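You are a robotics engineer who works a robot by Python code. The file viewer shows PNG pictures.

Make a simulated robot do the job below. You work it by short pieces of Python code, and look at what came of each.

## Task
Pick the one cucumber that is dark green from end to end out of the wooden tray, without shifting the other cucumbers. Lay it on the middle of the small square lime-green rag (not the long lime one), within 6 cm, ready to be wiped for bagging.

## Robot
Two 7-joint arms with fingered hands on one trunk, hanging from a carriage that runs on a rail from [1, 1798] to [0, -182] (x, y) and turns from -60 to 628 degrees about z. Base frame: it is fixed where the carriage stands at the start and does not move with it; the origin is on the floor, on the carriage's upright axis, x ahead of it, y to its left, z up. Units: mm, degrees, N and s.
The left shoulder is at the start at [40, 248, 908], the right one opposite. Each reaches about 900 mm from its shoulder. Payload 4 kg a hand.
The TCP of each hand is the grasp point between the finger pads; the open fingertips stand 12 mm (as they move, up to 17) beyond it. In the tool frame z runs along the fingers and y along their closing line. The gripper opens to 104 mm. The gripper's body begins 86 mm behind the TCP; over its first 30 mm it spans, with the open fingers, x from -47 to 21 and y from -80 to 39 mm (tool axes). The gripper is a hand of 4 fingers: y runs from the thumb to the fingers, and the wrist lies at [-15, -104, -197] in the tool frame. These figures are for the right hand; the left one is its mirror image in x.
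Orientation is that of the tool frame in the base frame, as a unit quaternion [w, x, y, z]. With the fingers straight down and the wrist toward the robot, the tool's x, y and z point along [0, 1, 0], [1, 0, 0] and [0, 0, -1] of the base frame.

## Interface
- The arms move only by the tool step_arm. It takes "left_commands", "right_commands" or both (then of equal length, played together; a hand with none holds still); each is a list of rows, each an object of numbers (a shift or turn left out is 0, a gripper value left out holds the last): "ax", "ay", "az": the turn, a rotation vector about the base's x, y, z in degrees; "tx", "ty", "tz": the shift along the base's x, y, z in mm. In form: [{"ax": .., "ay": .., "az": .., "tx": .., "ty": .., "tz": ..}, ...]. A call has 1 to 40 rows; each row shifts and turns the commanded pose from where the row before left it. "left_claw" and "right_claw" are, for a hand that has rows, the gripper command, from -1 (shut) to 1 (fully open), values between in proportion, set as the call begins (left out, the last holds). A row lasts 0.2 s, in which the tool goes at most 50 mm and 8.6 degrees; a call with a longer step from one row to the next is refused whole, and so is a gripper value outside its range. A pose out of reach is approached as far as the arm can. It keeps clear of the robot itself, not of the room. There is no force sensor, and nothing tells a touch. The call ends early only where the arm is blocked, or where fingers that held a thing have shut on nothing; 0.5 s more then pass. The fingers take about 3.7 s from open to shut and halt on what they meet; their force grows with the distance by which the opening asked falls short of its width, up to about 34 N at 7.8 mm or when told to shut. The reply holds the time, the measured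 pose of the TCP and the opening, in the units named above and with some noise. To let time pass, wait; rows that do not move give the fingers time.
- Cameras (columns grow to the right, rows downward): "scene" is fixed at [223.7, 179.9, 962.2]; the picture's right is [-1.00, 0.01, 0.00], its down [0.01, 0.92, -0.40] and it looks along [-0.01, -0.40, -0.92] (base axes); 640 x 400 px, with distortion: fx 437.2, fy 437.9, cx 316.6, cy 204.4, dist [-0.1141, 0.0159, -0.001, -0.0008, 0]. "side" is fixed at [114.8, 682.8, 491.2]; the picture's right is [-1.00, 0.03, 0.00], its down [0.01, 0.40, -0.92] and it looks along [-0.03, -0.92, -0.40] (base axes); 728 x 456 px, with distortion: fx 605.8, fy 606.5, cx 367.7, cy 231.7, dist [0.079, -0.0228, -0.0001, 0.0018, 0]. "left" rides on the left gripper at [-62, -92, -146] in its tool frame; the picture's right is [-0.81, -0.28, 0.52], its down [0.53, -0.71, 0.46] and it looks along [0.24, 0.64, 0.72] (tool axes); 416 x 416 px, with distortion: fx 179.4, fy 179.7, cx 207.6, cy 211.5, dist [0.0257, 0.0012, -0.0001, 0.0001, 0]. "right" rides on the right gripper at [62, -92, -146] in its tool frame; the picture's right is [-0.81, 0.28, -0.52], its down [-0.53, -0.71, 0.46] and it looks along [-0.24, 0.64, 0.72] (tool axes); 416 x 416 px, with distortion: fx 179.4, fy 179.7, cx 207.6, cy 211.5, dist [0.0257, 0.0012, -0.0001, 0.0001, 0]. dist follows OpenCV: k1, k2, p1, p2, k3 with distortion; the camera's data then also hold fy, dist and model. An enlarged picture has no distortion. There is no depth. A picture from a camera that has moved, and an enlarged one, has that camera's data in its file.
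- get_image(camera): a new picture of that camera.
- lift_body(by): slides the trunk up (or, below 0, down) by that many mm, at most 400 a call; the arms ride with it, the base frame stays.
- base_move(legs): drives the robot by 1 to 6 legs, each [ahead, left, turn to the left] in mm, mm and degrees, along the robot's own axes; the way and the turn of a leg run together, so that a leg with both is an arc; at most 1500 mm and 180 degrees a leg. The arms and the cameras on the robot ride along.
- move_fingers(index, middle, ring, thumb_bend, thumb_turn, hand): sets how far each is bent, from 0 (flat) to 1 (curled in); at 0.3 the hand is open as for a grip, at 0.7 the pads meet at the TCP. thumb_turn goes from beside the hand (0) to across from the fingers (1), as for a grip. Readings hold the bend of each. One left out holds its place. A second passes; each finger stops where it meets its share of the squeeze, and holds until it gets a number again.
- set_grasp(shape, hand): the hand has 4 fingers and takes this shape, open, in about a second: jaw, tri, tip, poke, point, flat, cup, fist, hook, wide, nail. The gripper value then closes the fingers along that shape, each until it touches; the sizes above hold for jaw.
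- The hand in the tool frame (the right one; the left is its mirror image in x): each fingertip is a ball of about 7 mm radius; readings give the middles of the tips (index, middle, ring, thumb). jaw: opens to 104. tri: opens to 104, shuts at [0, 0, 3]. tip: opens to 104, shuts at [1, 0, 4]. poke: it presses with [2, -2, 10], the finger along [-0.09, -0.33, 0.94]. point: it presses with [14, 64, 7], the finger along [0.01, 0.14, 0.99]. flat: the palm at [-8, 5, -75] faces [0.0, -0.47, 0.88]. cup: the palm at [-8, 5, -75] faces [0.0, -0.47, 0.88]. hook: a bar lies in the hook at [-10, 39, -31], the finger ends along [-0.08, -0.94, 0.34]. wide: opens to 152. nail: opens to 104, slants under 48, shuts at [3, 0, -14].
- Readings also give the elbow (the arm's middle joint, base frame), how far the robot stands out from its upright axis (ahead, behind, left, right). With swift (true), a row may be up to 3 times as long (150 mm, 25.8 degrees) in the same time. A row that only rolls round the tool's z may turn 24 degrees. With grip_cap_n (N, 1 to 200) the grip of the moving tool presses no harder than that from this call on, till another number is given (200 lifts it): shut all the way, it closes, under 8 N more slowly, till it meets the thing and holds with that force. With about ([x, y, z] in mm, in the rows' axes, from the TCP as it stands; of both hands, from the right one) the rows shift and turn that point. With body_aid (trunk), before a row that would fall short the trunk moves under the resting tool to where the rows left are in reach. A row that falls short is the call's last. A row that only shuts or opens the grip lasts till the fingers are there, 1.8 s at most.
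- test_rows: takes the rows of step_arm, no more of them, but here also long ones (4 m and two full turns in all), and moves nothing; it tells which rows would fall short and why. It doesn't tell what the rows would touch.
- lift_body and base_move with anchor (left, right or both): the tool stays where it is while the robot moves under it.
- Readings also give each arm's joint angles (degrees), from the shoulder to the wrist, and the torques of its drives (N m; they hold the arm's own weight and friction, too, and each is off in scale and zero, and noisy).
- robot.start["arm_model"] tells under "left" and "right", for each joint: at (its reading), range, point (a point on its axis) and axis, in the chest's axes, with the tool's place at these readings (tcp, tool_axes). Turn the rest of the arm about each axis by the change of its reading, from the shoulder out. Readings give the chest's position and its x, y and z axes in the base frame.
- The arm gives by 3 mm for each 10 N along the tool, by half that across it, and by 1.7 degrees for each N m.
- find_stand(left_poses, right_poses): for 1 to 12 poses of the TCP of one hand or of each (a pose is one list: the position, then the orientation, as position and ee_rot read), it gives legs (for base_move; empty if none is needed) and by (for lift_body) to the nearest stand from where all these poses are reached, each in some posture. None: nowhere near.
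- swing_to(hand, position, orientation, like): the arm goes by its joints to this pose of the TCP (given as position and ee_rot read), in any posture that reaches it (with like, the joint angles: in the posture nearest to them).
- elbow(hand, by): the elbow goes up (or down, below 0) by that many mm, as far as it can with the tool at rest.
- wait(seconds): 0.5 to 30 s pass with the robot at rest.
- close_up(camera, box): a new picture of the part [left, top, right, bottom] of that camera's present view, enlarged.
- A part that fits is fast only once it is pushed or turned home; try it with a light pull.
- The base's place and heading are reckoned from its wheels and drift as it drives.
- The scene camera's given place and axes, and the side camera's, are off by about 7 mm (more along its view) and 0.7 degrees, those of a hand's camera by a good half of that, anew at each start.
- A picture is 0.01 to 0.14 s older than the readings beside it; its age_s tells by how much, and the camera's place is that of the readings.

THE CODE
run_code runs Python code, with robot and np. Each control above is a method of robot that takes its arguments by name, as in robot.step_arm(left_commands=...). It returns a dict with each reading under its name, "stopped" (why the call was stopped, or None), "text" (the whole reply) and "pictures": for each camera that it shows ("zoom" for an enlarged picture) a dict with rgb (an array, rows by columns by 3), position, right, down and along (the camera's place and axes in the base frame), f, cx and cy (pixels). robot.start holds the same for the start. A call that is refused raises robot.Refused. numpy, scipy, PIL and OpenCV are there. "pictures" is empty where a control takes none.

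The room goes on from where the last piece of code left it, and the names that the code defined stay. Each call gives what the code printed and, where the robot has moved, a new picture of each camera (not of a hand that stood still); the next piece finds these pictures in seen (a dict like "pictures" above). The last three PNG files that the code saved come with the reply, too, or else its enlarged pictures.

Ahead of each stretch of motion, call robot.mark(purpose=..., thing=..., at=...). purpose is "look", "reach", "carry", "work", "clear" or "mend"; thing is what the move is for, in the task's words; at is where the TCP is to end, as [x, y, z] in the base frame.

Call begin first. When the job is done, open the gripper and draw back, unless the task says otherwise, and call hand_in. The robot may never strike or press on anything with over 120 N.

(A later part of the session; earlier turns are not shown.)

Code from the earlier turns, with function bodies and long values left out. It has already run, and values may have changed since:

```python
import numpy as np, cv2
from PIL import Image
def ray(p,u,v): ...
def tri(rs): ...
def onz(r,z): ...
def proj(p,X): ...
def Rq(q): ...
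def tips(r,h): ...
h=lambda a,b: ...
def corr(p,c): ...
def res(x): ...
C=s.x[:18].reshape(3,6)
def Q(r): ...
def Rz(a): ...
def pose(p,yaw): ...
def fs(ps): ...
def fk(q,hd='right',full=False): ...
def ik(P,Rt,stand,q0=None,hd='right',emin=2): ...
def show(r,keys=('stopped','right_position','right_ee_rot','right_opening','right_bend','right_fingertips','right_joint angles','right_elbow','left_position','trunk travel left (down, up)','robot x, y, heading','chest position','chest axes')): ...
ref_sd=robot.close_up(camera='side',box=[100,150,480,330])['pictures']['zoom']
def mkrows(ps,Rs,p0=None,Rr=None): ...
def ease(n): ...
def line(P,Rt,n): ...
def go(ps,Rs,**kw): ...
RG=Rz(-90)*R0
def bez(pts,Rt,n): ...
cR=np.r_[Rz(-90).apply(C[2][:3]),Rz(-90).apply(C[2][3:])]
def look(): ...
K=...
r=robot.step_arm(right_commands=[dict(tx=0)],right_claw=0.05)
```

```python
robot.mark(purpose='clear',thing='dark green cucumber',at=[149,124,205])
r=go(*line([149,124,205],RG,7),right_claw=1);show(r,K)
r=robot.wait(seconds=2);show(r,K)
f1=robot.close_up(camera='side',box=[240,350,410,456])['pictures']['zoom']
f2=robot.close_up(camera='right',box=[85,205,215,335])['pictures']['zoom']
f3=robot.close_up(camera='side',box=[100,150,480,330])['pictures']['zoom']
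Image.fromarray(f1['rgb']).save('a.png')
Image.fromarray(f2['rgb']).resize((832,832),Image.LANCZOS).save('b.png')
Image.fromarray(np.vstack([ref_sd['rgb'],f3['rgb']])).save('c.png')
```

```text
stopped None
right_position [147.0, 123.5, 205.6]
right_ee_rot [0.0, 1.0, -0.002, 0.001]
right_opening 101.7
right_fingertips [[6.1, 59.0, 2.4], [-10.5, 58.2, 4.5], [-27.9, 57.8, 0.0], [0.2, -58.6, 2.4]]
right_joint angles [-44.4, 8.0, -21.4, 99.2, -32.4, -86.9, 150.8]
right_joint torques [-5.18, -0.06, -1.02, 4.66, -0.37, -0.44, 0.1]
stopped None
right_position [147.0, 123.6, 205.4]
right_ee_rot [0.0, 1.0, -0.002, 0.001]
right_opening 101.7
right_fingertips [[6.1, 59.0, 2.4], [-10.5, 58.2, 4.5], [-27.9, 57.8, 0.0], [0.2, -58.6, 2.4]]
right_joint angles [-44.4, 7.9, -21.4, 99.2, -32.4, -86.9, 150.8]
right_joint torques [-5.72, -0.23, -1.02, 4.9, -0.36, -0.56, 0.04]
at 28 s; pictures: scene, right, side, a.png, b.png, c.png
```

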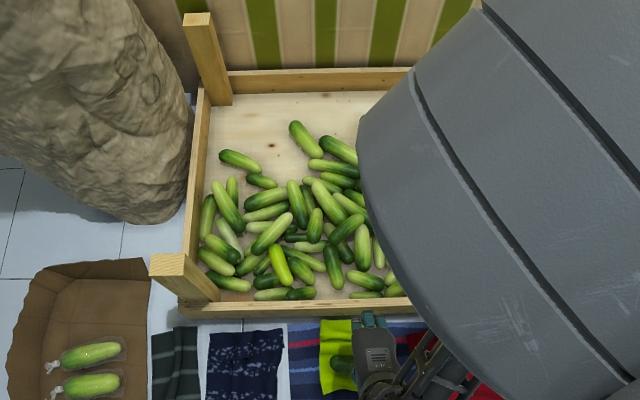

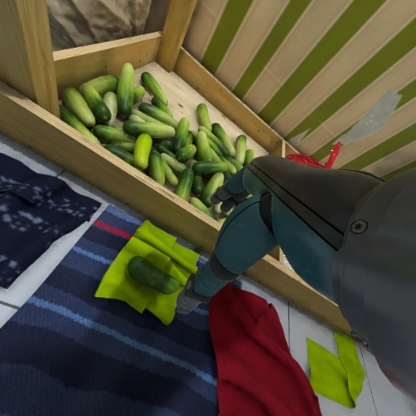

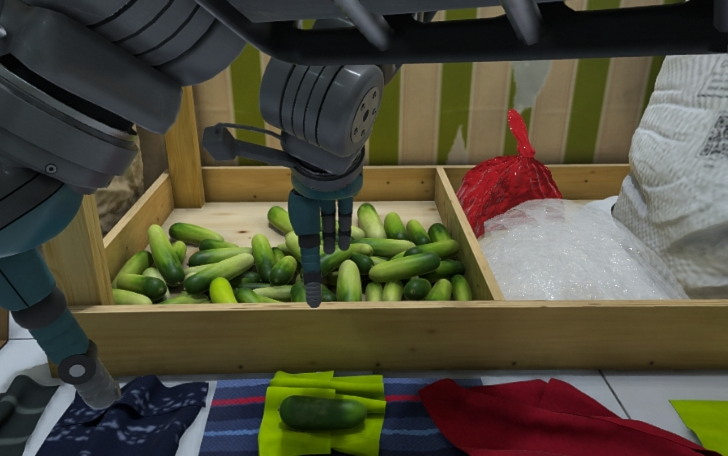

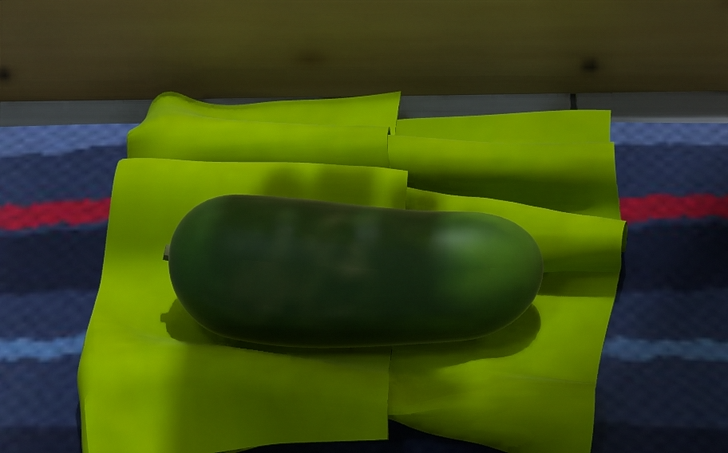

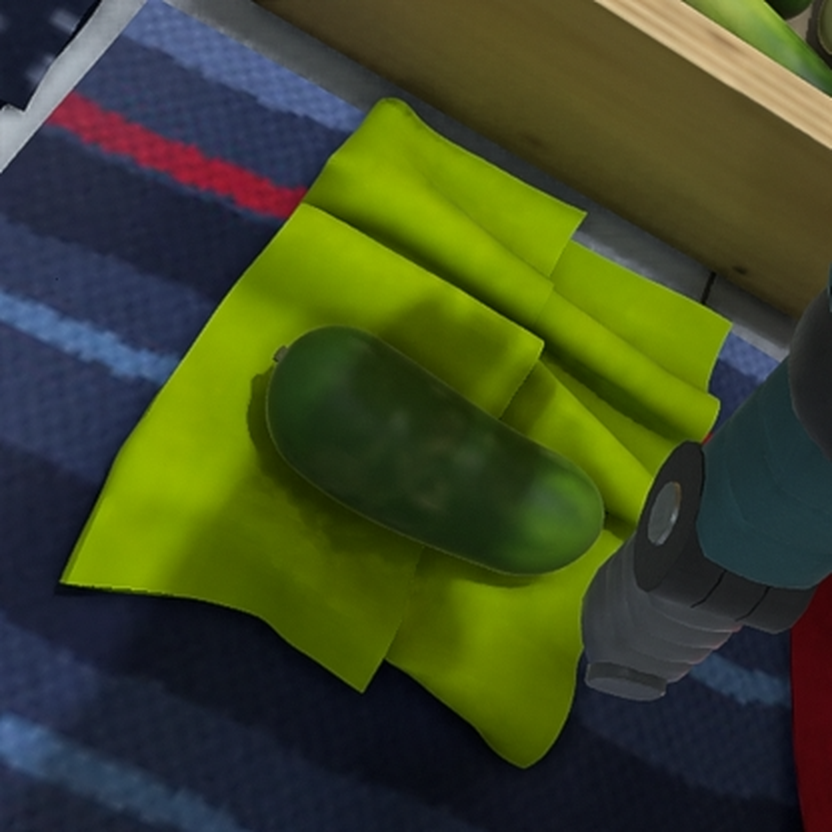

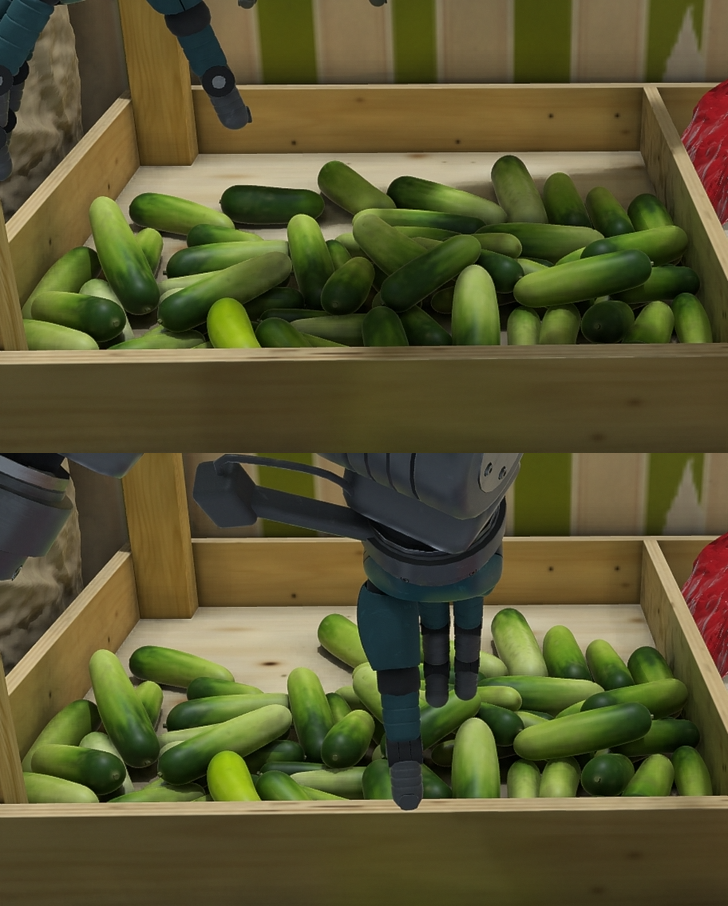

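```python
g=corr(f2,cR)
cc=tri([ray(corr(f1,C[1]),355,274),ray(g,432/2,457/2)]);print(cc)
cs=np.array([onz(ray(g,a/2,b/2),7) for a,b in [(390,98),(730,322),(525,767),(62,582)]]);print(cs,cs.mean(0))
print('offset',np.linalg.norm((cc[0]-cs.mean(0))[:2]))
```

```text
(array([146.5, 120.7,  16.4]), [0.1, 0.1])
[[208.4  26.2   7. ]
 [ 72.8  35.3   7. ]
 [ 86.4 176.9   7. ]
 [210.5 179.6   7. ]] [144.525 104.5     7.   ]
offset 16.319945618781947
at 28 s; pictures: none, as the robot has not moved
```

Request:
hand_in()

```text
Handed in.
```

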